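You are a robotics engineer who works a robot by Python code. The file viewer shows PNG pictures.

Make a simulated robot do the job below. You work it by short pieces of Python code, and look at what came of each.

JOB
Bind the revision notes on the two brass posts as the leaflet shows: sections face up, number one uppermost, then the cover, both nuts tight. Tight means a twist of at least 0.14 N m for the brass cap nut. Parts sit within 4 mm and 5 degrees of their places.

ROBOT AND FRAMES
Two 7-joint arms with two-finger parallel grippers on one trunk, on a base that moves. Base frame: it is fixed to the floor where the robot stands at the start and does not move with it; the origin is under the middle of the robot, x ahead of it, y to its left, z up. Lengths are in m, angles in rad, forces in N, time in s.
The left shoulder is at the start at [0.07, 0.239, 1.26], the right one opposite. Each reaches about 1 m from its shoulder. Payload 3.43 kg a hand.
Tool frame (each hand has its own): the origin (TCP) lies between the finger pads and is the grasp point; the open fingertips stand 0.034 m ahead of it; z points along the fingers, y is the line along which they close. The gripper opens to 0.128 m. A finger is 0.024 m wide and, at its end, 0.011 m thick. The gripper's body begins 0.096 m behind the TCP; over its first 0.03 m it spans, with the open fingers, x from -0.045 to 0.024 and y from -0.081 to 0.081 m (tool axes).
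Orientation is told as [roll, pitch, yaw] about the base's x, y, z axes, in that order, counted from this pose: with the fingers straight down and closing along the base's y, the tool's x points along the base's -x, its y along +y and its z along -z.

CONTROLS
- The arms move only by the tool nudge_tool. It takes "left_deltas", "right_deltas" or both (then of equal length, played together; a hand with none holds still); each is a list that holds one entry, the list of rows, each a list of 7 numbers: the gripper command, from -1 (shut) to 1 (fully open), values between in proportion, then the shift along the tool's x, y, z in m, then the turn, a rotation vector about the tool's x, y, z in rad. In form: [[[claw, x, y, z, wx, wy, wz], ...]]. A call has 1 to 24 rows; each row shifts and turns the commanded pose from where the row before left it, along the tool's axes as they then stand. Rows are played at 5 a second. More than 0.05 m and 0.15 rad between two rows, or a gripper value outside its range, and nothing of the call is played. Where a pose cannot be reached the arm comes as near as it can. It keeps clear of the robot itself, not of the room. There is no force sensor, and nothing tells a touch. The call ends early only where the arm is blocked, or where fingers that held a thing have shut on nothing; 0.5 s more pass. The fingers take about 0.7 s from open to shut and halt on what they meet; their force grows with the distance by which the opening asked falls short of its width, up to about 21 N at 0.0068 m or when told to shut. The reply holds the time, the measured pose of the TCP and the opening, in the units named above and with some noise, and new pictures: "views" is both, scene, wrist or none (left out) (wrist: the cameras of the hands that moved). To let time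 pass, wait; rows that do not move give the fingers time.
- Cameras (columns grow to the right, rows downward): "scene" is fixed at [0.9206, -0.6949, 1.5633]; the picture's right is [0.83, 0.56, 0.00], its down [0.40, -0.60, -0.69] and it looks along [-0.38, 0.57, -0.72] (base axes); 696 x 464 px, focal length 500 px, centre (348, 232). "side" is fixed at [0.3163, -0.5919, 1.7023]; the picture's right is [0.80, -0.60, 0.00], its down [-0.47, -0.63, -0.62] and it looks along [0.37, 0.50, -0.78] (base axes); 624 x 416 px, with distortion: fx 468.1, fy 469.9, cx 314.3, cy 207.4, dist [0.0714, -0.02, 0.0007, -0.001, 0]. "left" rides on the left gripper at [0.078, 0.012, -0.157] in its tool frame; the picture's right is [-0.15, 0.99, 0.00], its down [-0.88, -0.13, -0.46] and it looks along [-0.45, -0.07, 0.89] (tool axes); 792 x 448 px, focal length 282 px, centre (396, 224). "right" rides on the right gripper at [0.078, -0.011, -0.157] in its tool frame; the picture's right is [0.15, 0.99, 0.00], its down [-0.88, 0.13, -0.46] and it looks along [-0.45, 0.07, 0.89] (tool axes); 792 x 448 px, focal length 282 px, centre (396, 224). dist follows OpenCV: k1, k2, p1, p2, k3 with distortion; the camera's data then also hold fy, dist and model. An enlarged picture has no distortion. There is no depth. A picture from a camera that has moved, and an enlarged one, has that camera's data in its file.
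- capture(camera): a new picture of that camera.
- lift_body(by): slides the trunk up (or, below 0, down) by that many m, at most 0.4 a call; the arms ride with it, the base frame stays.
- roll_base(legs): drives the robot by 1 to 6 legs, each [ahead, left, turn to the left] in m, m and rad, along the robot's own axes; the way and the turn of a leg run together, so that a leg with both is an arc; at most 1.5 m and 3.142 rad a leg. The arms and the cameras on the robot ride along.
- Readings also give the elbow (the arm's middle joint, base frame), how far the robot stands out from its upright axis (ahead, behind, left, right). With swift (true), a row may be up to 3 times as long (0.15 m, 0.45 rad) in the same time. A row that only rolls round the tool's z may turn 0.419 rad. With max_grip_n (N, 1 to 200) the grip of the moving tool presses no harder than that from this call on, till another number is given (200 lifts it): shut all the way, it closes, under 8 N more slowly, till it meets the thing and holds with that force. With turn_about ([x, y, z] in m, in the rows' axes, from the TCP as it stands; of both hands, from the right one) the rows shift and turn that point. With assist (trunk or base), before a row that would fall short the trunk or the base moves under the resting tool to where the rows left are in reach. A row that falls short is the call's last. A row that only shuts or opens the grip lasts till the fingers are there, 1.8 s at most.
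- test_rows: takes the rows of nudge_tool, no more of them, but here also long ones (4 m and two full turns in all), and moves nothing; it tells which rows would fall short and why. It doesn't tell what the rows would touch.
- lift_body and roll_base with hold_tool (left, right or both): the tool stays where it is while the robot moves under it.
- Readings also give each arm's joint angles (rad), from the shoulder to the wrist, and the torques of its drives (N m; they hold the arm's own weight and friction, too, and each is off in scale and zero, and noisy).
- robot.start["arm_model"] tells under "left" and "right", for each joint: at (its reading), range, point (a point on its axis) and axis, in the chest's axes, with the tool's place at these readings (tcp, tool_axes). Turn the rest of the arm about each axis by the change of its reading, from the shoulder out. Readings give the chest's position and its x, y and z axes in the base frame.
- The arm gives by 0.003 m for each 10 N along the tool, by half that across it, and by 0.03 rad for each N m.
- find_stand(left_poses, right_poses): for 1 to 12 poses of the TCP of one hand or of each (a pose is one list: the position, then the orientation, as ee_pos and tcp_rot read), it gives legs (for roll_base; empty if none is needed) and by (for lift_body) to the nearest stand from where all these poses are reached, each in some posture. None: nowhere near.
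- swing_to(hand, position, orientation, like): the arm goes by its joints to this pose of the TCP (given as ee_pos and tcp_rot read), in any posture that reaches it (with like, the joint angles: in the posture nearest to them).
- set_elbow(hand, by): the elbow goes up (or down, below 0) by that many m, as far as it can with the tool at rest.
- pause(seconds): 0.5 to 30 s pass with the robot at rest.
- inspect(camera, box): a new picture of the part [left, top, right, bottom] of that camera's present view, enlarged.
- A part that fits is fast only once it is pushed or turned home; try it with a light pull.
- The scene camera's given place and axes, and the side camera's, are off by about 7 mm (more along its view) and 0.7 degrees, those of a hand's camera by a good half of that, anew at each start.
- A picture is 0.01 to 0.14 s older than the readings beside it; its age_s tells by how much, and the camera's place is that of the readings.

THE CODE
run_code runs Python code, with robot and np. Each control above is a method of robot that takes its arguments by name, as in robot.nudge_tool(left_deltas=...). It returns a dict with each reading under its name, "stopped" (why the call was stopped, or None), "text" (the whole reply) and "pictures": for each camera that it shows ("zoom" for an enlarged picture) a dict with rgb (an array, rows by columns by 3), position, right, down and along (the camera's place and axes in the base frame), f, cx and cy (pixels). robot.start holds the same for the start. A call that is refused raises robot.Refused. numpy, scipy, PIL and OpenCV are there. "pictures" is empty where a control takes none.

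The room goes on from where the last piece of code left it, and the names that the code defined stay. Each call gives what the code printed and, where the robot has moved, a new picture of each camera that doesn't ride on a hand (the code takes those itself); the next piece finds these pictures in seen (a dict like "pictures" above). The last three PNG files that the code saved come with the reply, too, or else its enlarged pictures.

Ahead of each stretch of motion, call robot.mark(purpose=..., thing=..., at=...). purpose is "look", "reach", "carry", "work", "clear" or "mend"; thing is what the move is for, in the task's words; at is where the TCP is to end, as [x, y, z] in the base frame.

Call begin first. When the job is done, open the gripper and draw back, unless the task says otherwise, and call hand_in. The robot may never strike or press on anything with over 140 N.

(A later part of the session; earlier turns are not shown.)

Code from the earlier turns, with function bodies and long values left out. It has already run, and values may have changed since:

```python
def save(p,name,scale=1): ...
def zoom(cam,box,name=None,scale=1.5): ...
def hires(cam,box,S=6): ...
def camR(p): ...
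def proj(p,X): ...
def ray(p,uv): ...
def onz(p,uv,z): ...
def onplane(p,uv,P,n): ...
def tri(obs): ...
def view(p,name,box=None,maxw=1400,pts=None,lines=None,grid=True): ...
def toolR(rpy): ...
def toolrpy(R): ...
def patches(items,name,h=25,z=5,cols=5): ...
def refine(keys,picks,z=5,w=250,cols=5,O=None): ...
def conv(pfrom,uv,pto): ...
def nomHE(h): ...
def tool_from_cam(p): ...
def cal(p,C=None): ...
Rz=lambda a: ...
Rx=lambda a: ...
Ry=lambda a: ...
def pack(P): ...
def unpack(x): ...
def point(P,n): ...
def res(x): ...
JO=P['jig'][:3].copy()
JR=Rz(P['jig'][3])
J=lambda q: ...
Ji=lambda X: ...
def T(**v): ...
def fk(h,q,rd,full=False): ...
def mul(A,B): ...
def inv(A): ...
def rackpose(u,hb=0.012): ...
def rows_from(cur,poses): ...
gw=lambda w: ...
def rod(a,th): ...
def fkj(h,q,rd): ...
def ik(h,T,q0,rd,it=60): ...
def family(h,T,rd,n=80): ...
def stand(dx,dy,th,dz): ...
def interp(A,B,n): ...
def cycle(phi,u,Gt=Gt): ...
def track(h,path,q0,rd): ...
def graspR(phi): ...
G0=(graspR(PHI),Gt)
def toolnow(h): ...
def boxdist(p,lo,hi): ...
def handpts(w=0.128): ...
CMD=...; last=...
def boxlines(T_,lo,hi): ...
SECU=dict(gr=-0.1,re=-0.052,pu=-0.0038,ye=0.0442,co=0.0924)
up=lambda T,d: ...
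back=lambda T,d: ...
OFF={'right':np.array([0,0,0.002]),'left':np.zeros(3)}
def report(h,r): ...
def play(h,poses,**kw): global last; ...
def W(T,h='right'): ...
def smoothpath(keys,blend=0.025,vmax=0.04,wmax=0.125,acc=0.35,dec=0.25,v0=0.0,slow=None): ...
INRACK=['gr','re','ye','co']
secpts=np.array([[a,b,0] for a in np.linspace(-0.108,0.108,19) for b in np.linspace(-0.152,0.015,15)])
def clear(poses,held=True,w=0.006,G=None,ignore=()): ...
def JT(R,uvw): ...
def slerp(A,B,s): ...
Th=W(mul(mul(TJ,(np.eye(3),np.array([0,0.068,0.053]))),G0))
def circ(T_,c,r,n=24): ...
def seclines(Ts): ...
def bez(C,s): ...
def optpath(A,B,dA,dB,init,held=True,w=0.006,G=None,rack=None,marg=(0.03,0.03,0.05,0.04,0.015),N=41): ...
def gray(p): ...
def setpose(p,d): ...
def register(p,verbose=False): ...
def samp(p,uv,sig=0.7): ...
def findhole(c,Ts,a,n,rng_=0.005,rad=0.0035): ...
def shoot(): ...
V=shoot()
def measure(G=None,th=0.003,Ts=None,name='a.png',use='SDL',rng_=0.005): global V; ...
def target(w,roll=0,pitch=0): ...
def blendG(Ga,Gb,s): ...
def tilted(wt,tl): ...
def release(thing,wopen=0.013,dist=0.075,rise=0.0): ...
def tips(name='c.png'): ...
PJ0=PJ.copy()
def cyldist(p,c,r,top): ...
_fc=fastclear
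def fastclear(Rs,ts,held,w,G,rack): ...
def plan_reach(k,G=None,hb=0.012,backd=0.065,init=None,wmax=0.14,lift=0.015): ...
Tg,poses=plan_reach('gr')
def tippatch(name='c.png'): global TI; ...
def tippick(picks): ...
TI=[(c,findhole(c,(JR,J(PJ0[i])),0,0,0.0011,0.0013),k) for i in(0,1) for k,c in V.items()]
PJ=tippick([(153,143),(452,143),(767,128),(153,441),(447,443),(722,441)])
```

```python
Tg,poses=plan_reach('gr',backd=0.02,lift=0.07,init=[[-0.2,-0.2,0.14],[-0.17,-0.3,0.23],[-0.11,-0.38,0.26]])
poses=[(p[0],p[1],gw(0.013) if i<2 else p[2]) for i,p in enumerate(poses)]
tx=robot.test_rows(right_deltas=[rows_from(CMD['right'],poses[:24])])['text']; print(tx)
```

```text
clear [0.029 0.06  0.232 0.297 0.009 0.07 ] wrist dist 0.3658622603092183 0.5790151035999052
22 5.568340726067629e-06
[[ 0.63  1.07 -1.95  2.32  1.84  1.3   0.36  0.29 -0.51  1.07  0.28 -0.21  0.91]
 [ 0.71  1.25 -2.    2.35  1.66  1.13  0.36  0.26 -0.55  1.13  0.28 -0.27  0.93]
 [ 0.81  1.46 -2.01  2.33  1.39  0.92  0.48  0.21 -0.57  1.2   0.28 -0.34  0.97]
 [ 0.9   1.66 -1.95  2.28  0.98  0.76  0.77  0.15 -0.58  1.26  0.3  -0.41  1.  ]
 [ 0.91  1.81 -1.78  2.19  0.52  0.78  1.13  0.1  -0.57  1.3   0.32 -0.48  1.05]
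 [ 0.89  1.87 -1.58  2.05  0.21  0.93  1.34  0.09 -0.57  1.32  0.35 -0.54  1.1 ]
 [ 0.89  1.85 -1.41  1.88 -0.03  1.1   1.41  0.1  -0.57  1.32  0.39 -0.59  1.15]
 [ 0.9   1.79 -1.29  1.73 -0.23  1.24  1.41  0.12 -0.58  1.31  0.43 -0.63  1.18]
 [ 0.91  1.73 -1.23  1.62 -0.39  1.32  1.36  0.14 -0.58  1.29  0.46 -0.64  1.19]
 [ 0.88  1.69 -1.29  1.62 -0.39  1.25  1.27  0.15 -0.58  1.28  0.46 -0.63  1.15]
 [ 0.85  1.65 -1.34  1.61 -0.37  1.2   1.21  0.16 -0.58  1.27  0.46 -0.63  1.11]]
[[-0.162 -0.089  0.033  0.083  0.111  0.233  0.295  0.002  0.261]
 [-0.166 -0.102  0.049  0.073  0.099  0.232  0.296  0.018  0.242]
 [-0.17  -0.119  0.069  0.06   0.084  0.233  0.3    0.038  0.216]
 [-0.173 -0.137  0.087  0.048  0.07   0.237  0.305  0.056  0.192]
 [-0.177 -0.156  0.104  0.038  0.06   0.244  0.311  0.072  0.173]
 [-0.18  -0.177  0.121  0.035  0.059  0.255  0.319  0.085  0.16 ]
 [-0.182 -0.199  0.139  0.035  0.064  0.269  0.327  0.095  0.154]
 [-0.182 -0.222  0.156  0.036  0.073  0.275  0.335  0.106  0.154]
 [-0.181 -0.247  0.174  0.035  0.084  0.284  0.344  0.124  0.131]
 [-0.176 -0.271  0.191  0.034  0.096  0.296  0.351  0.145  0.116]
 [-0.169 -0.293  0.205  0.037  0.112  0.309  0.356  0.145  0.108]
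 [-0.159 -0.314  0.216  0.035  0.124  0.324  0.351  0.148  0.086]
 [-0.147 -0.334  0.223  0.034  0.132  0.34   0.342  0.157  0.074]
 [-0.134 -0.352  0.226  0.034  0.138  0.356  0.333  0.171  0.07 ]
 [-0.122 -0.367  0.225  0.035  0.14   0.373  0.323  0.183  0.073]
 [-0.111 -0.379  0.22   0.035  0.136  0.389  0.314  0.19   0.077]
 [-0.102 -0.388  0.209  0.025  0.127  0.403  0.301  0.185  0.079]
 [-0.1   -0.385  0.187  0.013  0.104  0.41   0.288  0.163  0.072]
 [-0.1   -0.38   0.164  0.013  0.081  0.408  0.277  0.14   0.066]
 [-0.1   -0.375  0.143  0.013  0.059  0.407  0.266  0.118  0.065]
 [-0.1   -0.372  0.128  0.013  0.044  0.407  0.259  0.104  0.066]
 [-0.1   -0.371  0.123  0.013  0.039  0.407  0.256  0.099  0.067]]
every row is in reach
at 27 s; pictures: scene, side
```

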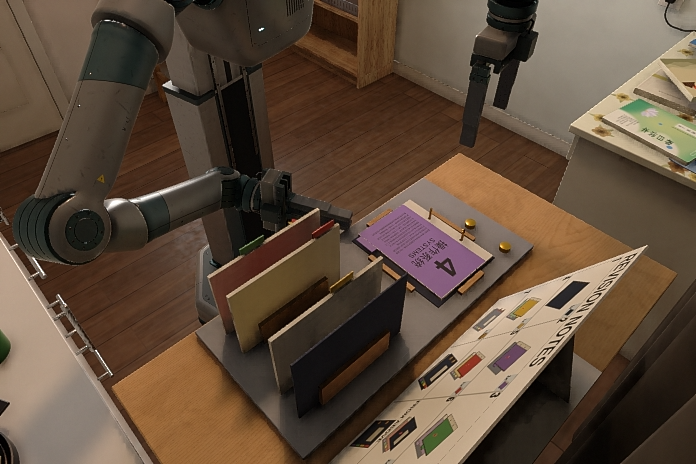

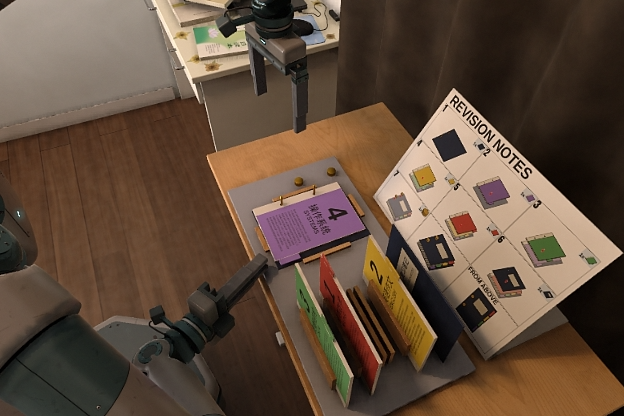

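```python
robot.mark(purpose='reach',thing='section three (green)',at=Tg[1].round(4).tolist())
r=play('right',poses)
def gripcheck(k,name='a.png'):
    p=dict(zoom('right',[300,130,500,310]),cam='right'); c=cal(p); Tt=tool_from_cam(p); Ts=mul(Tt,inv(G0))
    th=0.0015 if k=='co' else 0.003
    view(p,name,maxw=1200,lines=[proj(c,L) for L in boxlines(Ts,[-0.105,-0.136,-th],[0.105,0.012,th])])
gripcheck('gr')
```

```text
t 31.8 stopped None w 0.034 dpos mm(jig) [-1.8  3.6  2.7] drot mrad [-0.2  5.  -1.7]
  q [0.74, 1.662, -1.25, 1.635, -0.36, 1.175, 1.194] tau [6.97, 19.93, 8.38, -2.28, 0.83, 0.37, -0.04] elbow [0.1632, -0.5798, 1.2746] chest [0.095, 0.0848, 1.2606]
at 32 s; pictures: scene, side, a.png
```

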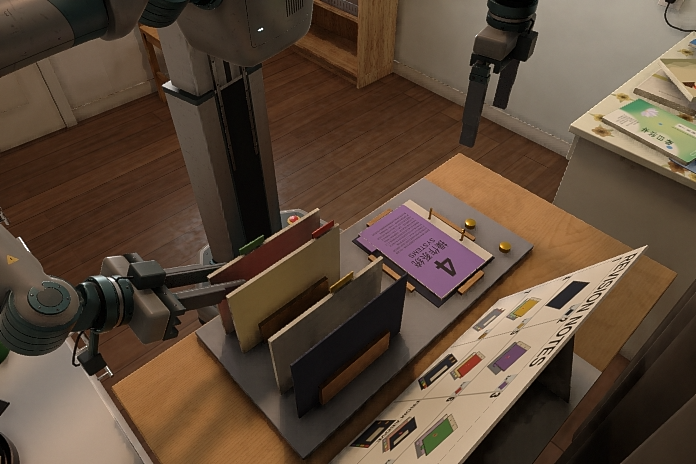

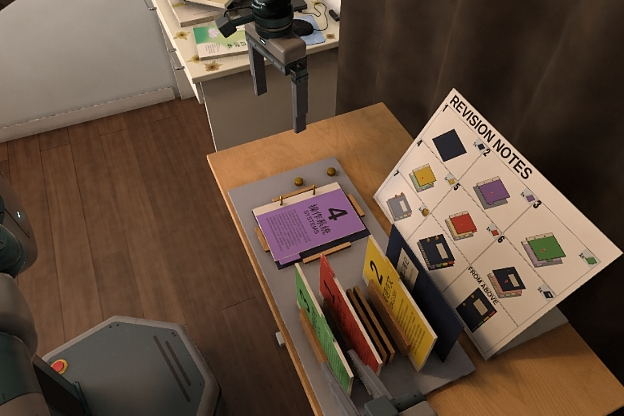

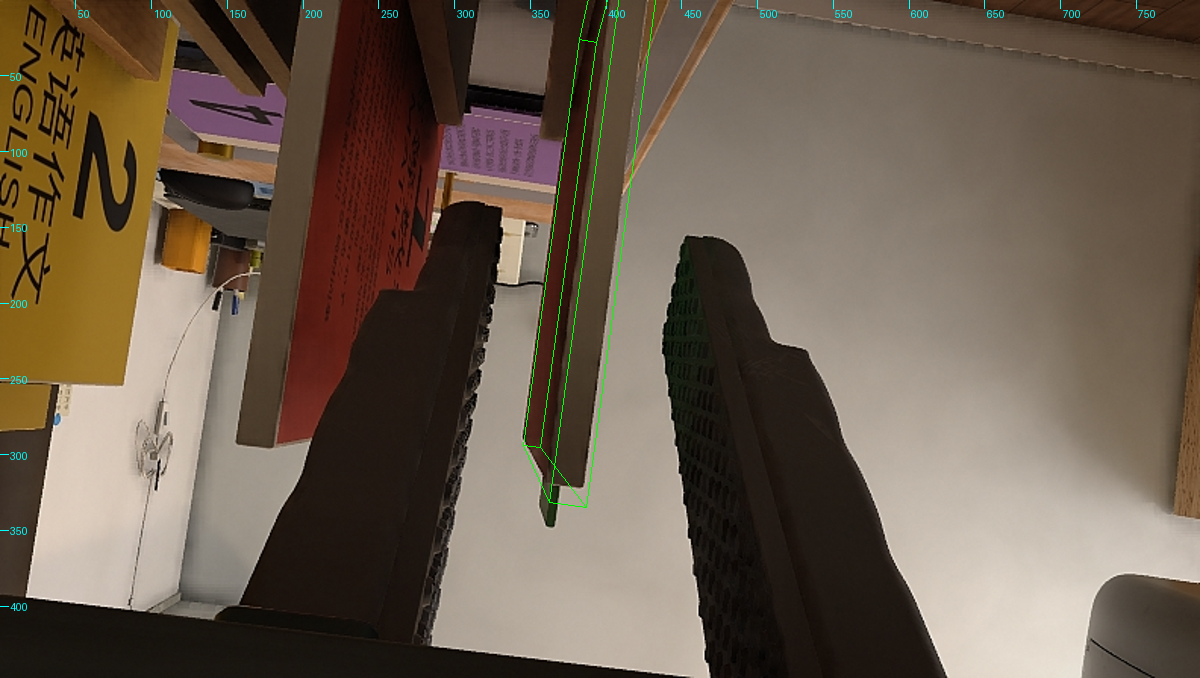

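```python
def rebase(h,s=1.0):
    A=(toolR(last[h+'_tcp_rot']),np.array(last[h+'_ee_pos'])); B=toolnow(h); M=blendG(A,B,0.5)
    print('reading-camera',((A[1]-B[1])@JR*1000).round(1),'mean-cmd',((M[1]-CMD[h][1])@JR*1000).round(1) if h in CMD else '')
    CMD[h]=blendG(CMD[h],M,s) if h in CMD else M
def plan_carry(k,lift,init,hover=0.047,hb=0.012,wmax=0.14,Tsh=None):
    global Gc,Th
    T0=CMD['right']; Gc=mul(inv(rackpose(SECU[k],hb)),(T0[0],T0[1]-OFF['right']))
    ang=np.arctan2(Gc[0][1,2],Gc[0][0,2]); Gc=(graspR(ang),np.array([Gc[1][0],Gc[1][1],0])); print('grasp',np.degrees(ang),Gc[1])
    Th=W(mul(target(hover) if Tsh is None else Tsh,Gc)); A=W(mul(rackpose(SECU[k],hb),Gc)); A=up(A,lift)
    rack=[x for x in INRACK if x!=k]
    K=optpath(A,Th,np.array([0,0,0.035]),np.array([0,0,-0.04]),init,G=Gc,rack=rack,marg=(0.03,0.025,0.05,0.04,0.015,0.06))
    ps,U=smoothpath([T0]+K,blend=0,vmax=0.045,wmax=wmax,acc=0.3,dec=0.3)
    Q,E,PP=track('right',ps,last['right_joint angles'],last)
    np.set_printoptions(precision=2); print(len(ps),E.max()); print(np.c_[Q,PP[:,3],PP[:,5]][::2]); np.set_printoptions(precision=3)
    low=[Ji(secpts@mul(p,inv(Gc))[0].T+mul(p,inv(Gc))[1]) for p in ps]
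    print(np.c_[Ji(np.array([p[1] for p in ps])),fastclear(np.array([p[0] for p in ps]),np.array([p[1] for p in ps]),True,0.006,Gc,rack),[boxdist(x,[-0.11,-0.085,0],[0.11,0.085,0.036]).min() for x in low]])
    poses=[(*p,-1) for p in ps]
    print(robot.test_rows(right_deltas=[rows_from(CMD['right'],poses[:24])])['text'])
    return poses
rebase('right',0.8)
poses=plan_carry('gr',0.07,[[-0.15,-0.3,0.26],[-0.17,-0.18,0.22],[-0.12,-0.07,0.15]])
```

```text
reading-camera [-0.7  0.3  0.1] mean-cmd [-1.5  3.4  2.6]
grasp 29.96889182923261 [-0.094 -0.114  0.   ]
clear [0.029 0.017 0.054 0.096 0.015 0.092] wrist dist 0.37569119619378283 0.564448116913663
20 8.247504103878147e-06
[[ 0.75  1.65 -1.24  1.63 -0.37  1.18  1.21  0.16 -0.58  1.27  0.46 -0.62  1.11]
 [ 0.79  1.71 -1.17  1.67 -0.38  1.23  1.32  0.15 -0.58  1.29  0.46 -0.62  1.17]
 [ 0.78  1.75 -1.21  1.78 -0.21  1.13  1.43  0.14 -0.58  1.3   0.44 -0.6   1.16]
 [ 0.77  1.75 -1.32  1.92  0.02  0.95  1.42  0.13 -0.58  1.3   0.42 -0.55  1.12]
 [ 0.77  1.71 -1.45  2.07  0.32  0.76  1.29  0.14 -0.58  1.28  0.4  -0.49  1.08]
 [ 0.78  1.61 -1.61  2.2   0.8   0.63  0.93  0.17 -0.58  1.25  0.37 -0.42  1.03]
 [ 0.72  1.45 -1.67  2.29  1.32  0.69  0.52  0.21 -0.57  1.19  0.36 -0.35  0.99]
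 [ 0.65  1.28 -1.67  2.32  1.66  0.85  0.31  0.25 -0.55  1.13  0.35 -0.28  0.96]
 [ 0.59  1.11 -1.65  2.31  1.88  1.04  0.27  0.28 -0.52  1.08  0.35 -0.22  0.94]
 [ 0.55  1.   -1.62  2.26  1.97  1.14  0.3   0.3  -0.5   1.04  0.35 -0.18  0.92]]
[[-0.101 -0.368  0.133  0.028 -0.003  0.242  0.261  0.004  0.07   0.081]
 [-0.101 -0.368  0.154  0.028 -0.003  0.239  0.267  0.024  0.073  0.081]
 [-0.1   -0.368  0.188  0.027 -0.001  0.229  0.273  0.059  0.085  0.084]
 [-0.104 -0.353  0.206  0.036  0.018  0.205  0.282  0.077  0.092  0.079]
 [-0.109 -0.333  0.207  0.036  0.025  0.188  0.285  0.078  0.093  0.076]
 [-0.114 -0.312  0.204  0.036  0.033  0.175  0.286  0.079  0.099  0.082]
 [-0.118 -0.289  0.199  0.033  0.039  0.15   0.284  0.078  0.113  0.085]
 [-0.121 -0.263  0.192  0.037  0.047  0.125  0.279  0.079  0.134  0.082]
 [-0.124 -0.236  0.183  0.031  0.062  0.099  0.272  0.079  0.163  0.074]
 [-0.127 -0.207  0.172  0.039  0.061  0.076  0.261  0.079  0.182  0.066]
 [-0.128 -0.179  0.16   0.038  0.046  0.059  0.248  0.077  0.179  0.063]
 [-0.128 -0.153  0.147  0.031  0.043  0.054  0.23   0.075  0.184  0.058]
 [-0.126 -0.13   0.134  0.031  0.034  0.06   0.208  0.063  0.195  0.053]
 [-0.123 -0.111  0.121  0.039  0.029  0.071  0.185  0.051  0.211  0.048]
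 [-0.119 -0.093  0.109  0.048  0.038  0.089  0.162  0.044  0.231  0.043]
 [-0.113 -0.078  0.096  0.058  0.055  0.108  0.138  0.032  0.253  0.038]
 [-0.106 -0.063  0.082  0.066  0.062  0.127  0.115  0.018  0.277  0.032]
 [-0.1   -0.053  0.069  0.073  0.072  0.142  0.097  0.015  0.295  0.027]
 [-0.096 -0.048  0.056  0.077  0.079  0.155  0.083  0.016  0.305  0.019]
 [-0.095 -0.047  0.049  0.078  0.08   0.163  0.078  0.016  0.306  0.013]]
every row is in reach
at 32 s; pictures: scene, side
```

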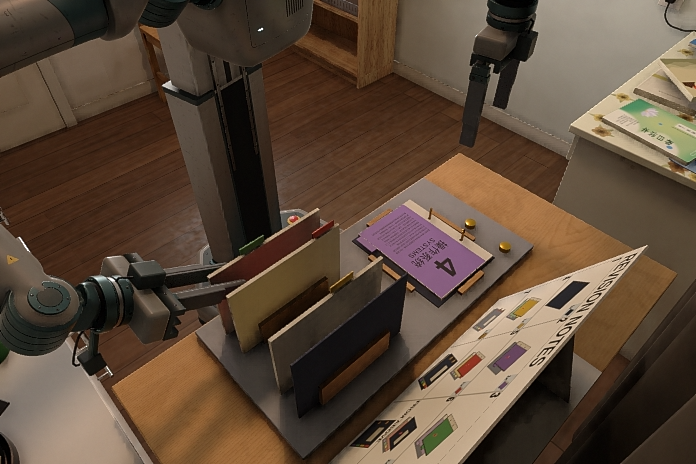

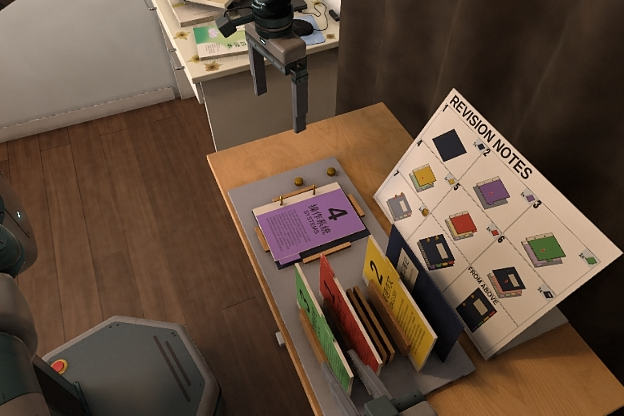

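```python
import io,contextlib
def quiet(f,*a,**k):
    b=io.StringIO()
    with contextlib.redirect_stdout(b): o=f(*a,**k)
    L=b.getvalue().splitlines(); print('\n'.join(l for l in L if not l.lstrip().startswith('['))); return o,L[-1]
poses,tx=quiet(plan_carry,'gr',0.082,[[-0.15,-0.3,0.26],[-0.17,-0.18,0.22],[-0.12,-0.07,0.15]],wmax=0.125)
assert tx.startswith('every') and len(poses)<=24
r=play('right',[(*CMD['right'],-1)])
assert r['right_width']>0.003
robot.mark(purpose='carry',thing='section three (green)',at=up(Th,-0.018)[1].round(4).tolist())
r=play('right',poses); INRACK.remove('gr')
Tsm=measure(Gc)
```

```text
grasp 29.96889182923261 [-0.094 -0.114  0.   ]
clear [0.03  0.025 0.056 0.096 0.015 0.094] wrist dist 0.3750913283907847 0.5627744842936989
22 8.283638480832153e-06
every row is in reach
t 32.4 stopped None w 0.0055 dpos mm(jig) [-0.1 -0.3  0.2] drot mrad [-0.7 -1.5 -2. ]
  q [0.738, 1.662, -1.25, 1.637, -0.358, 1.171, 1.192] tau [6.03, 22.03, 7.72, -1.22, 0.83, 0.74, -0.01] elbow [0.1632, -0.5798, 1.2746] chest [0.0952, 0.0847, 1.2606]
t 37.3 stopped None w 0.0055 dpos mm(jig) [ 0.8 -4.  -1.1] drot mrad [-3.1  1.4  5.2]
  q [0.581, 1.002, -1.674, 2.257, 1.958, 1.168, 0.328] tau [11.12, 11.28, 5.55, 5.95, -1.24, 0.49, 0.0] elbow [0.298, -0.4942, 1.0428] chest [0.0957, 0.0874, 1.2605]
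register n 8 d [ 1.029  2.025  0.595  0.932 -0.035  2.139] rms 0.09
hole [-39.364  64.871  49.763] [0.08 0.07 0.06]
hole [40.741 65.044 49.649] [0.06 0.03 0.04]
at 37 s; pictures: scene, side, a.png
```

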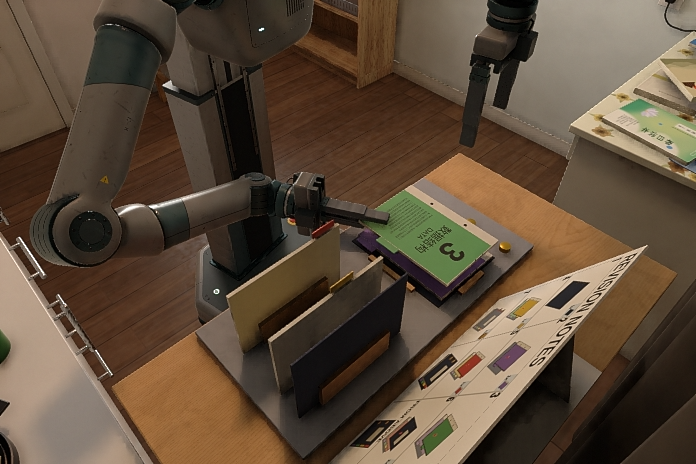

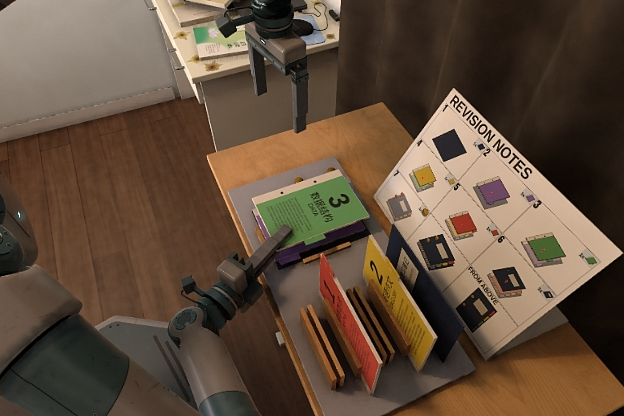

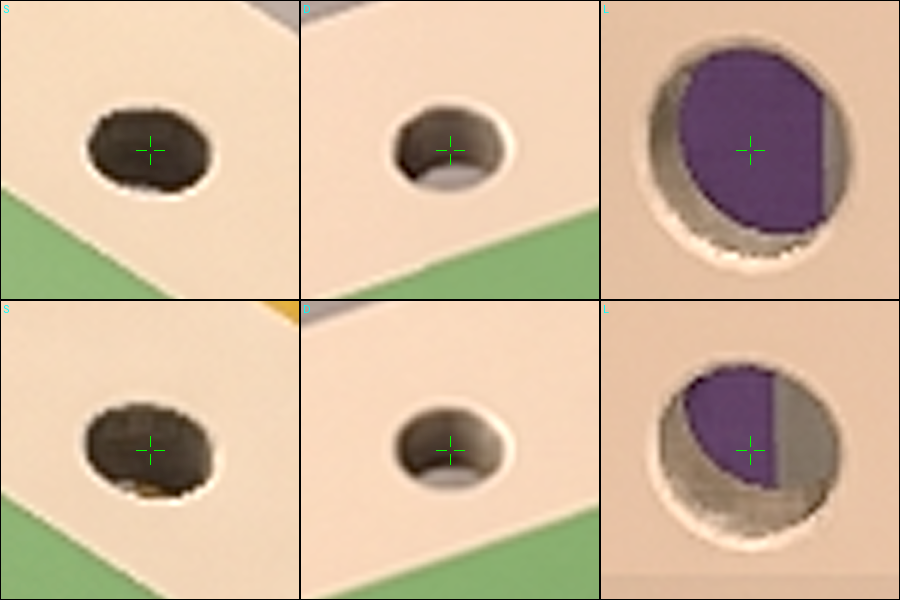

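```python
def herr(Tsm):
    H=Ji(np.array([[-0.04,0,0],[0.04,0,0]])@Tsm[0].T+Tsm[1]); e=(H-PJ)[:,:2]*1000; print('err mm',e.round(2).tolist()); return np.linalg.norm(e,axis=1).max()
Gm=mul(inv(Tsm),CMD['right'])
r=play('right',[(*mul(target(w),Gm),-1) for w in (0.0435,0.0415)])
Tsm=measure(Gc); e=herr(Tsm)
if e<1.8:
    Gm=blendG(Gm,mul(inv(Tsm),CMD['right']),0.7)
    r=play('right',[(*mul(target(w),Gm),-1) for w in (0.040,0.0375,0.035,0.033)])
    Tsm=measure(Gc,name='b.png'); e=herr(Tsm)
```

```text
t 38.2 stopped None w 0.0055 dpos mm(jig) [ 0.5 -2.5 -0.3] drot mrad [-4.1 -3.5  6.4]
  q [0.592, 0.986, -1.695, 2.243, 1.946, 1.183, 0.332] tau [10.75, 11.88, 6.23, 6.03, -1.15, 0.66, -0.07] elbow [0.3028, -0.4869, 1.0371] chest [0.0952, 0.0861, 1.2587]
register n 7 d [0.826 1.566 0.606 0.053 0.444 2.267] rms 0.1
hole [-40.889  68.305  44.712] [0.16 0.12 0.07]
hole [39.242 68.593 45.042] [0.13 0.06 0.08]
err mm [[-0.26, 0.81], [-0.34, 0.91]]
t 39.4 stopped None w 0.0055 dpos mm(jig) [ 1.4 -2.7 -1.1] drot mrad [-1.8 -0.4  1.2]
  q [0.578, 0.976, -1.693, 2.22, 1.937, 1.187, 0.346] tau [10.68, 10.96, 5.39, 5.56, -1.22, 0.74, -0.1] elbow [0.3046, -0.4864, 1.0321] chest [0.0952, 0.0862, 1.2587]
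register n 8 d [ 1.082  2.09   0.625  0.988 -0.035  2.158] rms 0.1
hole [-40.09   68.025  35.254] [0.04 0.09 0.06]
hole [39.941 67.841 35.239] [0.08 0.03 0.07]
err mm [[0.47, 0.53], [0.4, 0.16]]
at 39 s; pictures: scene, side, a.png, b.png
```

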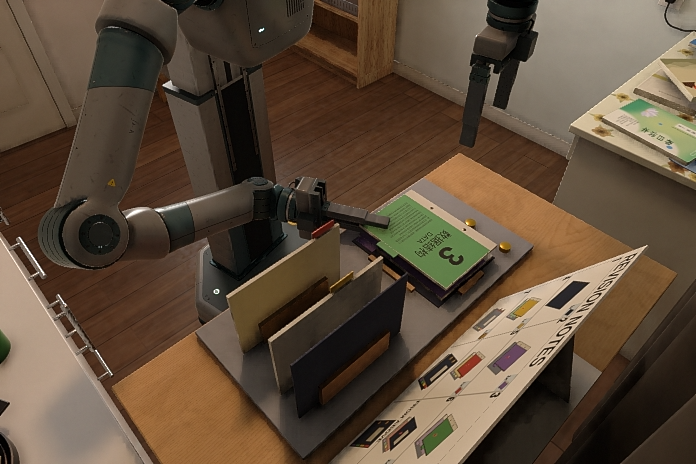

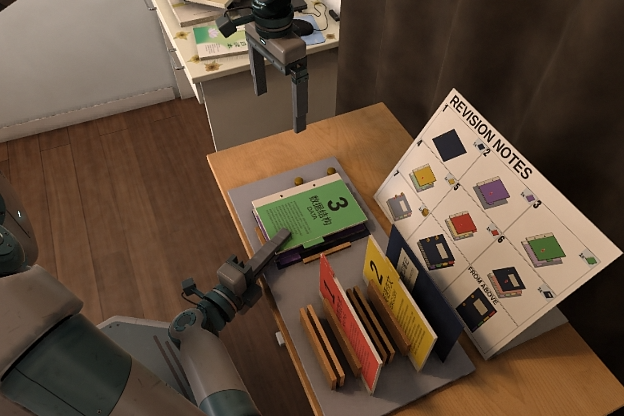

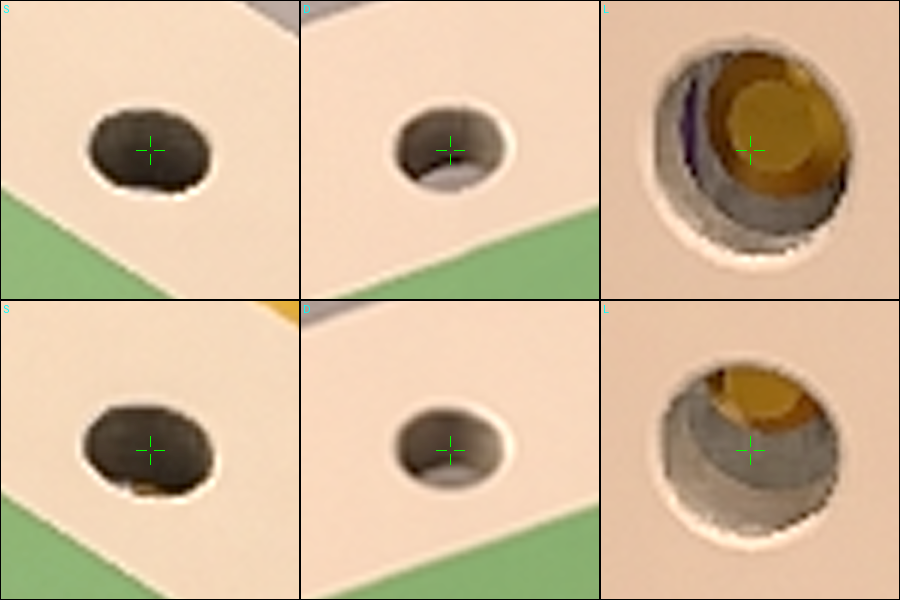

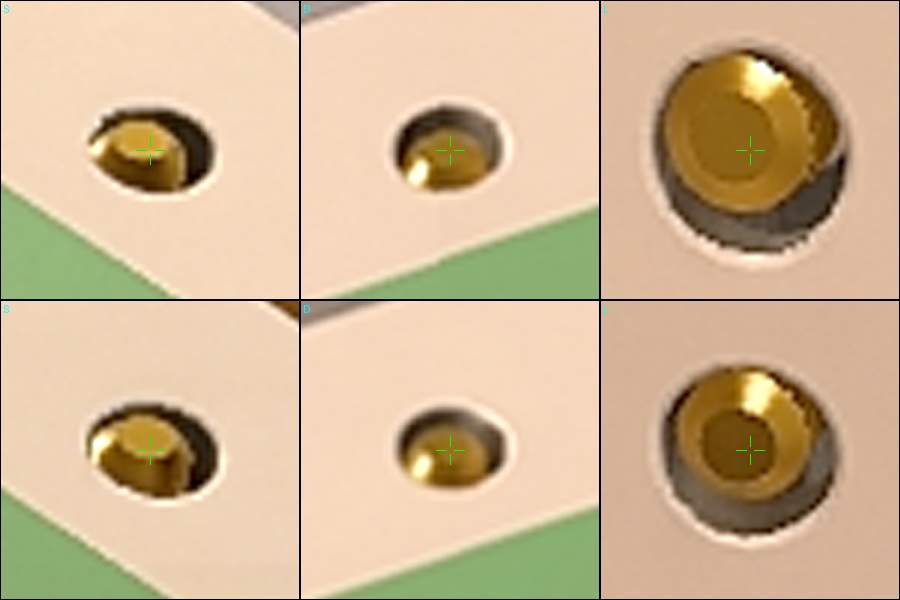

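```python
Gm=blendG(Gm,mul(inv(Tsm),CMD['right']),0.7)
r=play('right',[(*mul(tilted(0.0325+(0.0305-0.0325)*s,0.072*s),Gm),-1) for s in (0.15,0.45,0.78,1)])
assert r['stopped'] is None
r=release('section three (green)',dist=0.078)
Tq=measure(Ts=target(0.009))
view(V['S'],'b.png',maxw=1050); tippatch('c.png')
```

```text
t 41.1 stopped None w 0.0055 dpos mm(jig) [ 0.3 -2.6 -1.6] drot mrad [-3.2 -5.7 -2.2]
  q [0.597, 0.991, -1.691, 2.258, 2.033, 1.168, 0.29] tau [11.03, 11.74, 5.99, 6.02, -1.14, 0.53, -0.08] elbow [0.302, -0.4932, 1.0395] chest [0.0952, 0.0862, 1.2587]
t 43.6 stopped None w 0.0128 dpos mm(jig) [ 2.4 -2.6 -0.9] drot mrad [-2.3 -5.2 -2.2]
  q [0.478, 1.079, -1.758, 2.334, 1.857, 1.237, 0.323] tau [6.87, 14.39, 4.22, 5.69, -0.9, 0.41, 0.05] elbow [0.2602, -0.5127, 1.0544] chest [0.0961, 0.087, 1.2609]
register n 6 d [0.831 1.663 0.376 0.136 0.314 2.32 ] rms 0.12
hole [-41.249  68.142  12.406] [0.13 0.09 0.06]
hole [38.864 67.014 12.448] [0.11 0.02 0.13]
at 44 s; pictures: scene, side, a.png, b.png, c.png
```

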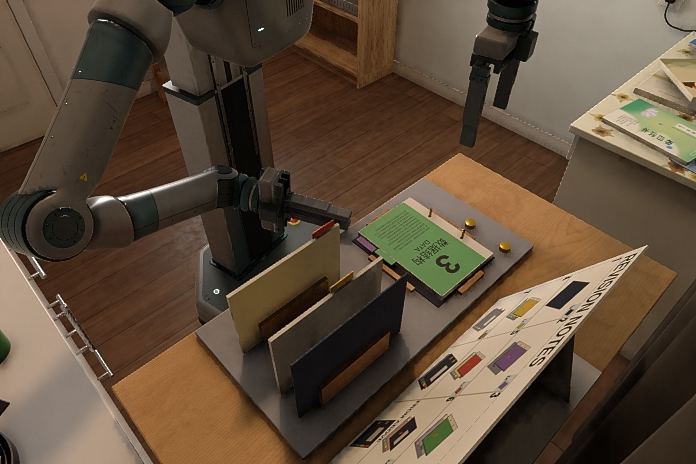

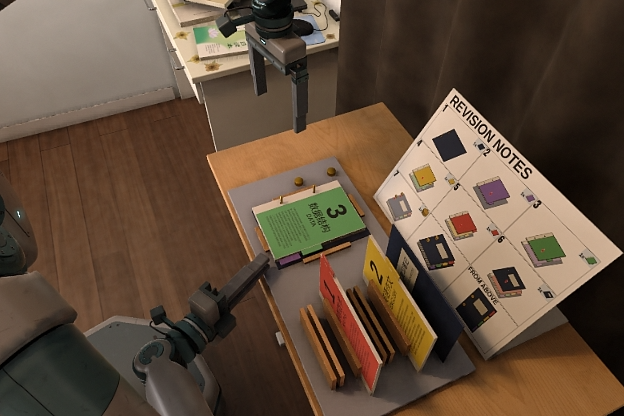

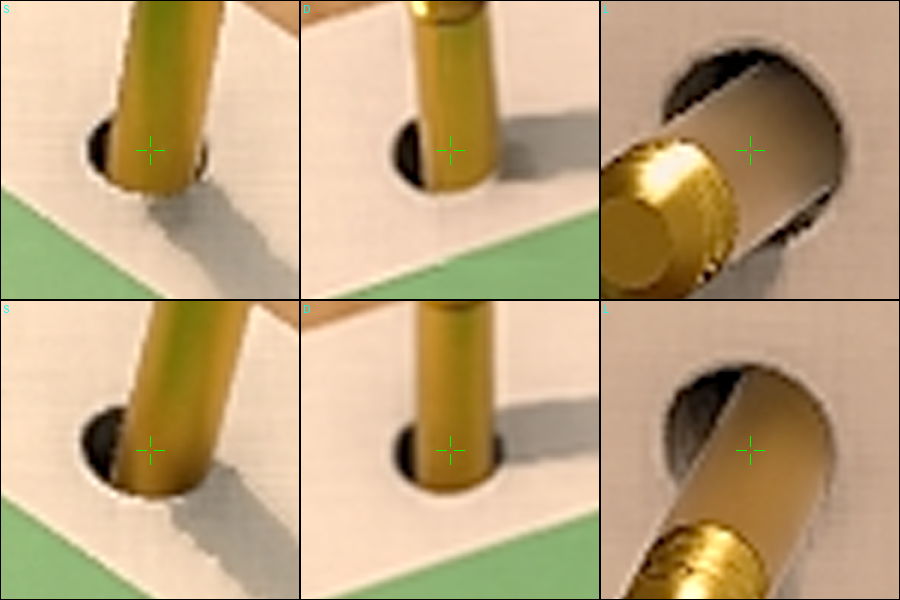

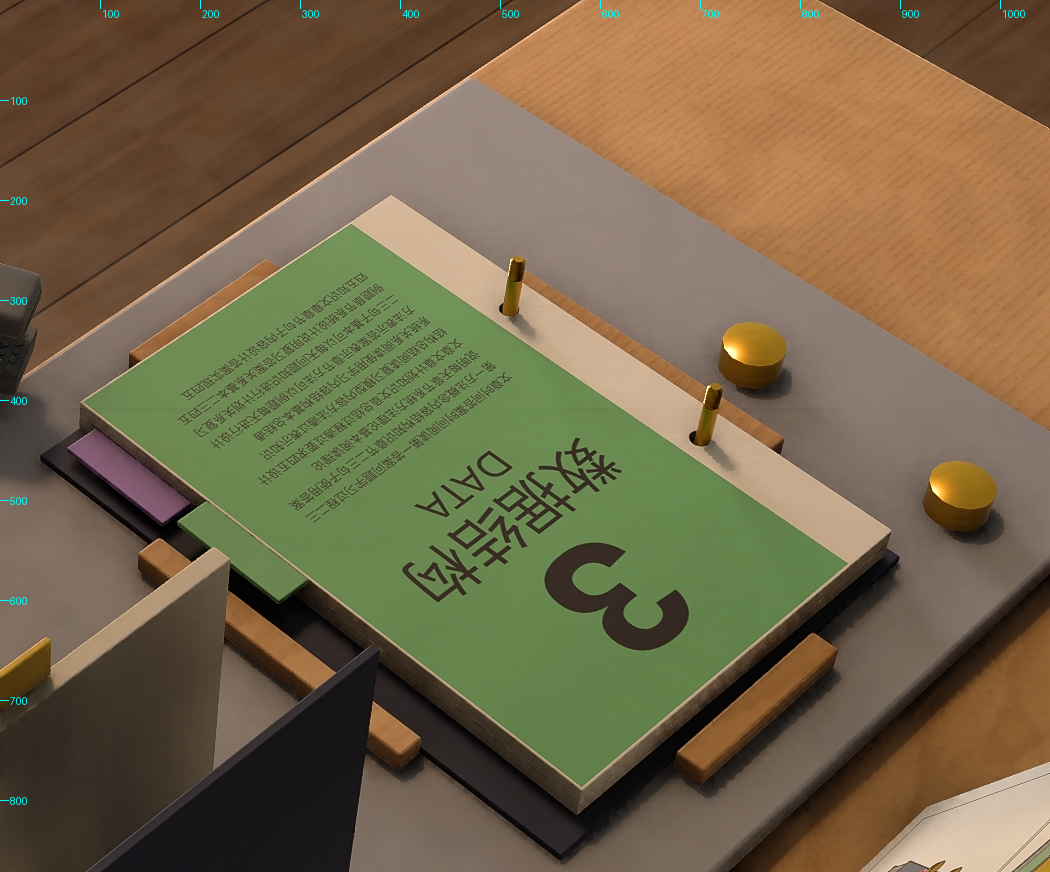

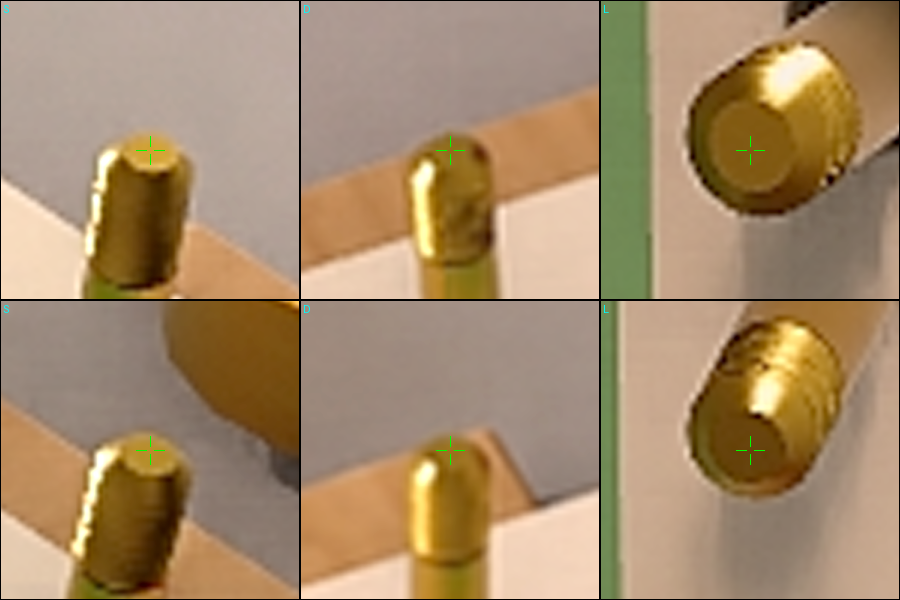

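```python
rebase('right',0.6)
Tg,poses=plan_reach('ye',backd=0.02,lift=0.07,init=[[-0.16,-0.2,0.16],[-0.1,-0.32,0.26],[0.02,-0.39,0.27]])
poses=[(p[0],p[1],gw(0.013) if i<2 else p[2]) for i,p in enumerate(poses)]
tx=robot.test_rows(right_deltas=[rows_from(CMD['right'],poses[:24])])['text']; print(tx)
```

```text
reading-camera [-0.8 -0.1  0.1] mean-cmd [ 2.8 -2.6 -1. ]
clear [0.027 0.052 0.226 0.188 0.015 0.105] wrist dist 0.364149605042781 0.6850669339099016
22 7.287407255585263e-06
[[ 0.49  1.11 -1.76  2.34  1.84  1.21  0.33  0.26 -0.52  1.06  0.28 -0.22  0.92]
 [ 0.57  1.28 -1.78  2.35  1.69  1.03  0.36  0.24 -0.55  1.13  0.29 -0.28  0.94]
 [ 0.67  1.5  -1.76  2.34  1.44  0.81  0.52  0.2  -0.58  1.21  0.31 -0.35  0.99]
 [ 0.78  1.69 -1.66  2.28  1.    0.66  0.9   0.15 -0.58  1.27  0.34 -0.42  1.04]
 [ 0.78  1.79 -1.45  2.12  0.5   0.72  1.35  0.12 -0.58  1.31  0.38 -0.5   1.1 ]
 [ 0.75  1.74 -1.24  1.87  0.14  0.91  1.58  0.14 -0.58  1.3   0.44 -0.56  1.14]
 [ 0.78  1.61 -1.08  1.59 -0.17  1.15  1.67  0.18 -0.58  1.26  0.5  -0.62  1.16]
 [ 0.87  1.45 -0.98  1.32 -0.45  1.41  1.64  0.23 -0.57  1.23  0.56 -0.65  1.18]
 [ 0.97  1.33 -0.96  1.13 -0.65  1.58  1.54  0.28 -0.56  1.2   0.6  -0.67  1.19]
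 [ 0.91  1.3  -0.98  1.11 -0.65  1.53  1.46  0.28 -0.56  1.19  0.6  -0.66  1.15]
 [ 0.86  1.27 -0.99  1.1  -0.64  1.49  1.4   0.29 -0.55  1.18  0.6  -0.66  1.11]]
[[-0.161 -0.091  0.04   0.107  0.108  0.229  0.295  0.008  0.261]
 [-0.159 -0.104  0.055  0.096  0.094  0.227  0.293  0.023  0.242]
 [-0.157 -0.122  0.076  0.081  0.073  0.226  0.292  0.044  0.218]
 [-0.153 -0.14   0.099  0.067  0.055  0.226  0.292  0.06   0.198]
 [-0.149 -0.16   0.123  0.056  0.052  0.229  0.294  0.075  0.185]
 [-0.144 -0.181  0.148  0.048  0.058  0.235  0.298  0.088  0.181]
 [-0.137 -0.203  0.173  0.04   0.066  0.246  0.304  0.109  0.186]
 [-0.127 -0.227  0.197  0.034  0.076  0.249  0.31   0.137  0.173]
 [-0.113 -0.251  0.215  0.035  0.089  0.257  0.311  0.143  0.158]
 [-0.094 -0.275  0.227  0.033  0.112  0.271  0.302  0.145  0.13 ]
 [-0.073 -0.297  0.232  0.034  0.128  0.289  0.288  0.152  0.112]
 [-0.051 -0.318  0.233  0.041  0.144  0.31   0.269  0.16   0.105]
 [-0.028 -0.337  0.231  0.054  0.144  0.332  0.248  0.168  0.108]
 [-0.006 -0.354  0.228  0.04   0.142  0.355  0.227  0.176  0.119]
 [ 0.013 -0.369  0.224  0.033  0.138  0.373  0.208  0.184  0.133]
 [ 0.03  -0.38   0.218  0.031  0.134  0.388  0.192  0.189  0.147]
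 [ 0.042 -0.388  0.209  0.031  0.126  0.4    0.176  0.185  0.157]
 [ 0.044 -0.385  0.187  0.017  0.104  0.405  0.163  0.163  0.155]
 [ 0.044 -0.38   0.164  0.013  0.081  0.403  0.152  0.14   0.152]
 [ 0.044 -0.375  0.143  0.013  0.059  0.402  0.141  0.118  0.152]
 [ 0.044 -0.372  0.128  0.013  0.044  0.402  0.134  0.104  0.152]
 [ 0.044 -0.371  0.123  0.013  0.039  0.402  0.131  0.099  0.147]]
every row is in reach
at 44 s; pictures: scene, side
```

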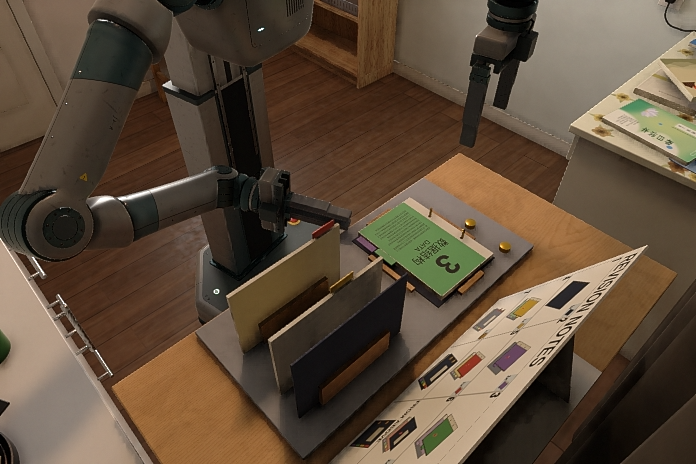

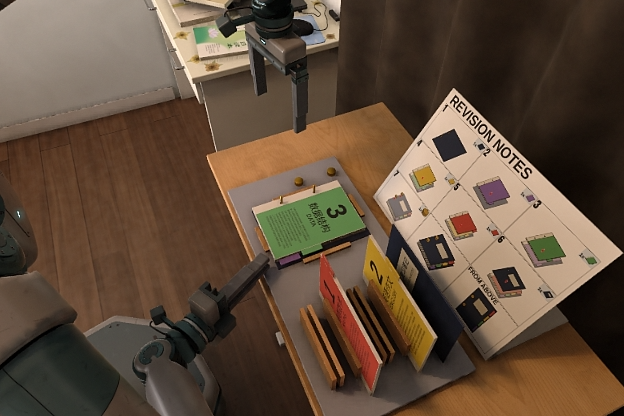

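```python
robot.mark(purpose='reach',thing='section two (yellow)',at=Tg[1].round(4).tolist())
r=play('right',poses); gripcheck('ye')
rebase('right',0.4)
poses=plan_carry('ye',0.085,[[0.04,-0.3,0.33],[-0.06,-0.15,0.28],[-0.1,-0.07,0.17]],wmax=0.13,hover=0.049)
```

```text
t 48.5 stopped None w 0.0336 dpos mm(jig) [-0.1 -0.9 -0.2] drot mrad [ 2.8  3.5 -2.3]
  q [0.808, 1.279, -0.937, 1.127, -0.653, 1.475, 1.415] tau [14.48, 19.99, 8.15, -0.56, 1.0, 0.06, -0.16] elbow [0.2809, -0.5503, 1.1719] chest [0.0959, 0.0852, 1.2618]
reading-camera [ 0.1 -2.3  0.6] mean-cmd [-0.1  0.2 -0.5]
grasp 29.953358934331952 [-0.097 -0.112  0.   ]
clear [-0.003  0.03   0.049  0.097  0.015  0.18 ] wrist dist 0.35926599913733925 0.672990015115723
22 9.778237861119524e-06
[[ 0.82  1.27 -0.94  1.11 -0.66  1.49  1.43  0.29 -0.55  1.17  0.6  -0.66  1.11]
 [ 0.9   1.31 -0.92  1.17 -0.67  1.52  1.53  0.28 -0.56  1.19  0.6  -0.66  1.17]
 [ 0.96  1.38 -0.88  1.3  -0.57  1.49  1.79  0.26 -0.57  1.22  0.59 -0.64  1.23]
 [ 0.92  1.51 -0.88  1.53 -0.39  1.26  2.02  0.21 -0.58  1.25  0.55 -0.61  1.26]
 [ 0.85  1.65 -0.94  1.8  -0.19  0.91  2.08  0.17 -0.58  1.28  0.5  -0.56  1.25]
 [ 0.85  1.73 -1.13  2.1   0.12  0.51  1.89  0.14 -0.58  1.3   0.45 -0.49  1.2 ]
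 [ 1.17  1.66 -1.68  2.3   1.03  0.3   0.97  0.16 -0.58  1.26  0.41 -0.41  1.12]
 [ 1.12  1.47 -1.91  2.36  1.68  0.6   0.33  0.22 -0.58  1.22  0.39 -0.34  1.05]
 [ 1.    1.27 -1.96  2.37  1.83  0.91  0.27  0.28 -0.55  1.17  0.37 -0.27  1.  ]
 [ 0.87  1.08 -1.95  2.33  1.93  1.17  0.3   0.33 -0.52  1.11  0.36 -0.22  0.95]
 [ 0.79  0.97 -1.92  2.27  1.98  1.3   0.36  0.34 -0.49  1.06  0.35 -0.18  0.92]]
[[ 0.044 -0.371  0.131 -0.003 -0.003  0.226  0.121  0.004  0.153  0.081]
 [ 0.044 -0.371  0.152 -0.003 -0.003  0.223  0.125  0.025  0.155  0.081]
 [ 0.044 -0.371  0.186 -0.003 -0.     0.222  0.138  0.06   0.163  0.084]
 [ 0.042 -0.366  0.23  -0.003  0.044  0.217  0.164  0.103  0.176  0.103]
 [ 0.034 -0.352  0.271 -0.003  0.085  0.197  0.194  0.145  0.185  0.137]
 [ 0.024 -0.336  0.303  0.013  0.118  0.171  0.217  0.178  0.191  0.175]
 [ 0.014 -0.318  0.323  0.037  0.142  0.15   0.232  0.202  0.193  0.203]
 [ 0.002 -0.3    0.334  0.051  0.156  0.132  0.239  0.216  0.193  0.218]
 [-0.01  -0.279  0.333  0.055  0.16   0.114  0.239  0.22   0.193  0.218]
 [-0.024 -0.257  0.321  0.049  0.153  0.098  0.232  0.213  0.196  0.205]
 [-0.039 -0.232  0.298  0.038  0.139  0.083  0.22   0.195  0.205  0.178]
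 [-0.054 -0.205  0.265  0.043  0.13   0.067  0.206  0.169  0.224  0.142]
 [-0.066 -0.178  0.232  0.042  0.118  0.053  0.193  0.144  0.247  0.109]
 [-0.077 -0.151  0.201  0.03   0.08   0.049  0.185  0.124  0.249  0.088]
 [-0.084 -0.127  0.177  0.029  0.053  0.053  0.176  0.109  0.244  0.078]
 [-0.089 -0.107  0.158  0.03   0.046  0.06   0.165  0.085  0.247  0.073]
 [-0.092 -0.09   0.14   0.041  0.03   0.071  0.149  0.065  0.257  0.068]
 [-0.095 -0.074  0.121  0.054  0.047  0.087  0.132  0.049  0.271  0.061]
 [-0.096 -0.06   0.099  0.066  0.063  0.11   0.113  0.031  0.287  0.05 ]
 [-0.097 -0.05   0.077  0.073  0.073  0.133  0.096  0.014  0.301  0.036]
 [-0.097 -0.045  0.059  0.077  0.082  0.153  0.083  0.017  0.308  0.022]
 [-0.097 -0.044  0.051  0.078  0.083  0.161  0.079  0.018  0.309  0.015]]
every row is in reach
at 49 s; pictures: scene, side, a.png
```

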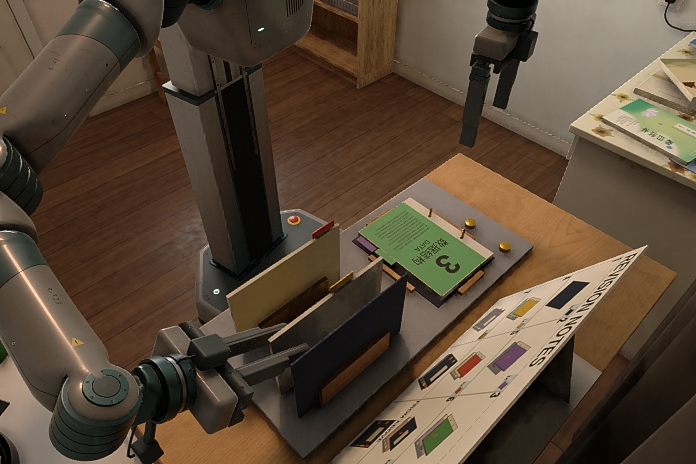

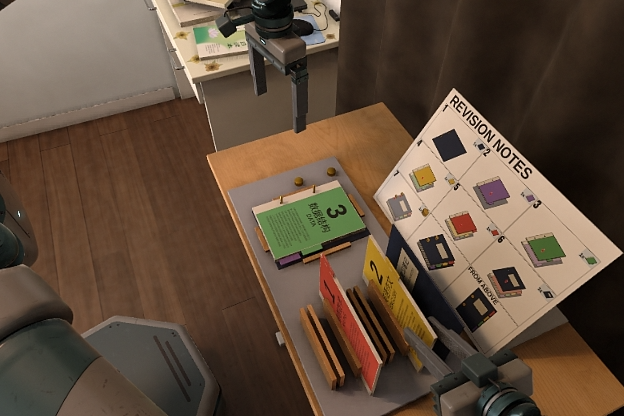

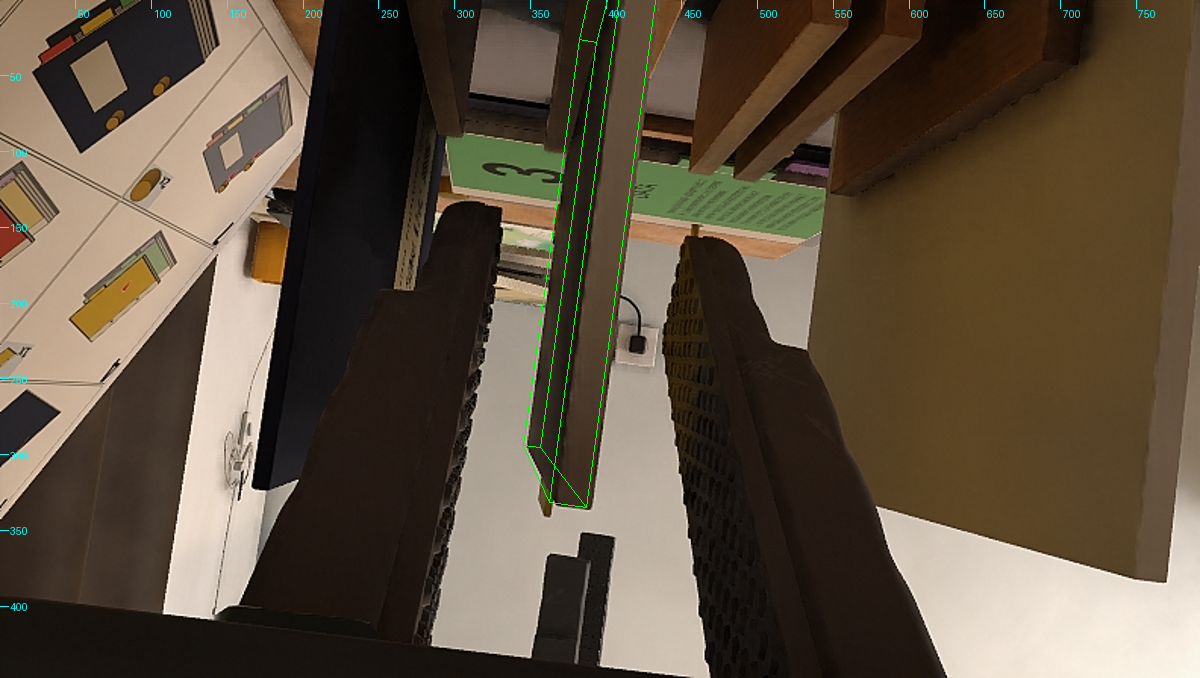

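```python
poses=plan_carry('ye',0.172,[[-0.03,-0.27,0.33],[-0.09,-0.15,0.28],[-0.1,-0.06,0.18]],wmax=0.135,hover=0.049)
print(clear(poses,G=Gc,ignore=('ye',))[:,3])
```

```text
grasp 29.953358934331952 [-0.097 -0.112  0.   ]
clear [0.016 0.029 0.049 0.096 0.014 0.172] wrist dist 0.35926955596459204 0.6691499632230128
24 9.41517901266754e-06
[[ 0.82  1.27 -0.94  1.11 -0.66  1.49  1.43  0.29 -0.55  1.17  0.6  -0.66  1.11]
 [ 0.89  1.31 -0.92  1.17 -0.67  1.52  1.52  0.28 -0.56  1.19  0.6  -0.66  1.16]
 [ 1.03  1.34 -0.88  1.21 -0.7   1.6   1.69  0.28 -0.56  1.22  0.6  -0.66  1.25]
 [ 1.04  1.38 -0.86  1.29 -0.57  1.57  1.88  0.26 -0.57  1.23  0.59 -0.64  1.27]
 [ 0.91  1.49 -0.9   1.5  -0.35  1.33  1.99  0.22 -0.58  1.24  0.56 -0.61  1.24]
 [ 0.8   1.62 -0.97  1.76 -0.13  1.    2.    0.18 -0.58  1.27  0.51 -0.57  1.21]
 [ 0.76  1.71 -1.1   2.03  0.13  0.62  1.87  0.15 -0.58  1.29  0.46 -0.5   1.18]
 [ 0.97  1.66 -1.47  2.27  0.87  0.32  1.17  0.16 -0.58  1.27  0.41 -0.42  1.12]
 [ 0.96  1.49 -1.72  2.36  1.68  0.57  0.35  0.21 -0.58  1.22  0.38 -0.34  1.05]
 [ 0.83  1.28 -1.79  2.36  1.8   0.89  0.27  0.27 -0.55  1.15  0.37 -0.27  0.99]
 [ 0.72  1.09 -1.79  2.31  1.9   1.12  0.29  0.31 -0.52  1.09  0.35 -0.21  0.94]
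 [ 0.67  0.99 -1.77  2.27  1.97  1.22  0.33  0.32 -0.49  1.05  0.35 -0.18  0.92]]
[[ 0.044 -0.371  0.13  -0.003 -0.003  0.226  0.121  0.003  0.153  0.081]
 [ 0.044 -0.371  0.15  -0.003 -0.003  0.223  0.124  0.023  0.155  0.081]
 [ 0.044 -0.371  0.182 -0.003 -0.003  0.222  0.136  0.055  0.162  0.083]
 [ 0.044 -0.371  0.225 -0.003  0.038  0.222  0.157  0.098  0.177  0.102]
 [ 0.044 -0.371  0.268 -0.003  0.081  0.222  0.179  0.141  0.191  0.132]
 [ 0.04  -0.366  0.304  0.012  0.118  0.213  0.204  0.177  0.198  0.164]
 [ 0.028 -0.35   0.312  0.021  0.126  0.186  0.23   0.186  0.195  0.179]
 [ 0.016 -0.334  0.314  0.026  0.131  0.161  0.238  0.191  0.196  0.192]
 [ 0.004 -0.316  0.314  0.029  0.134  0.139  0.248  0.194  0.185  0.199]
 [-0.008 -0.298  0.31   0.03   0.135  0.119  0.256  0.195  0.176  0.199]
 [-0.019 -0.279  0.302  0.03   0.133  0.102  0.251  0.193  0.172  0.193]
 [-0.03  -0.259  0.292  0.031  0.127  0.088  0.241  0.187  0.176  0.181]
 [-0.041 -0.237  0.277  0.029  0.121  0.074  0.226  0.178  0.189  0.163]
 [-0.053 -0.212  0.257  0.039  0.121  0.062  0.21   0.164  0.211  0.139]
 [-0.065 -0.184  0.233  0.04   0.119  0.053  0.196  0.147  0.243  0.112]
 [-0.075 -0.156  0.206  0.029  0.085  0.049  0.186  0.13   0.252  0.095]
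 [-0.084 -0.131  0.181  0.029  0.057  0.052  0.177  0.113  0.245  0.083]
 [-0.09  -0.109  0.158  0.029  0.046  0.059  0.166  0.084  0.245  0.074]
 [-0.095 -0.09   0.136  0.041  0.028  0.072  0.15   0.06   0.253  0.066]
 [-0.098 -0.073  0.115  0.055  0.051  0.09   0.132  0.043  0.268  0.057]
 [-0.099 -0.059  0.093  0.067  0.063  0.113  0.113  0.023  0.285  0.046]
 [-0.098 -0.05   0.074  0.074  0.074  0.135  0.096  0.014  0.3    0.034]
 [-0.098 -0.045  0.058  0.077  0.082  0.153  0.083  0.018  0.308  0.022]
 [-0.097 -0.044  0.051  0.078  0.083  0.161  0.079  0.018  0.309  0.015]]
every row is in reach
[0.027 0.027 0.027 0.034 0.042 0.045 0.062 0.044 0.033 0.03  0.029 0.031 0.029 0.033 0.038 0.029 0.028 0.029 0.031 0.046 0.059 0.069 0.075 0.077]
at 49 s; pictures: scene, side
```

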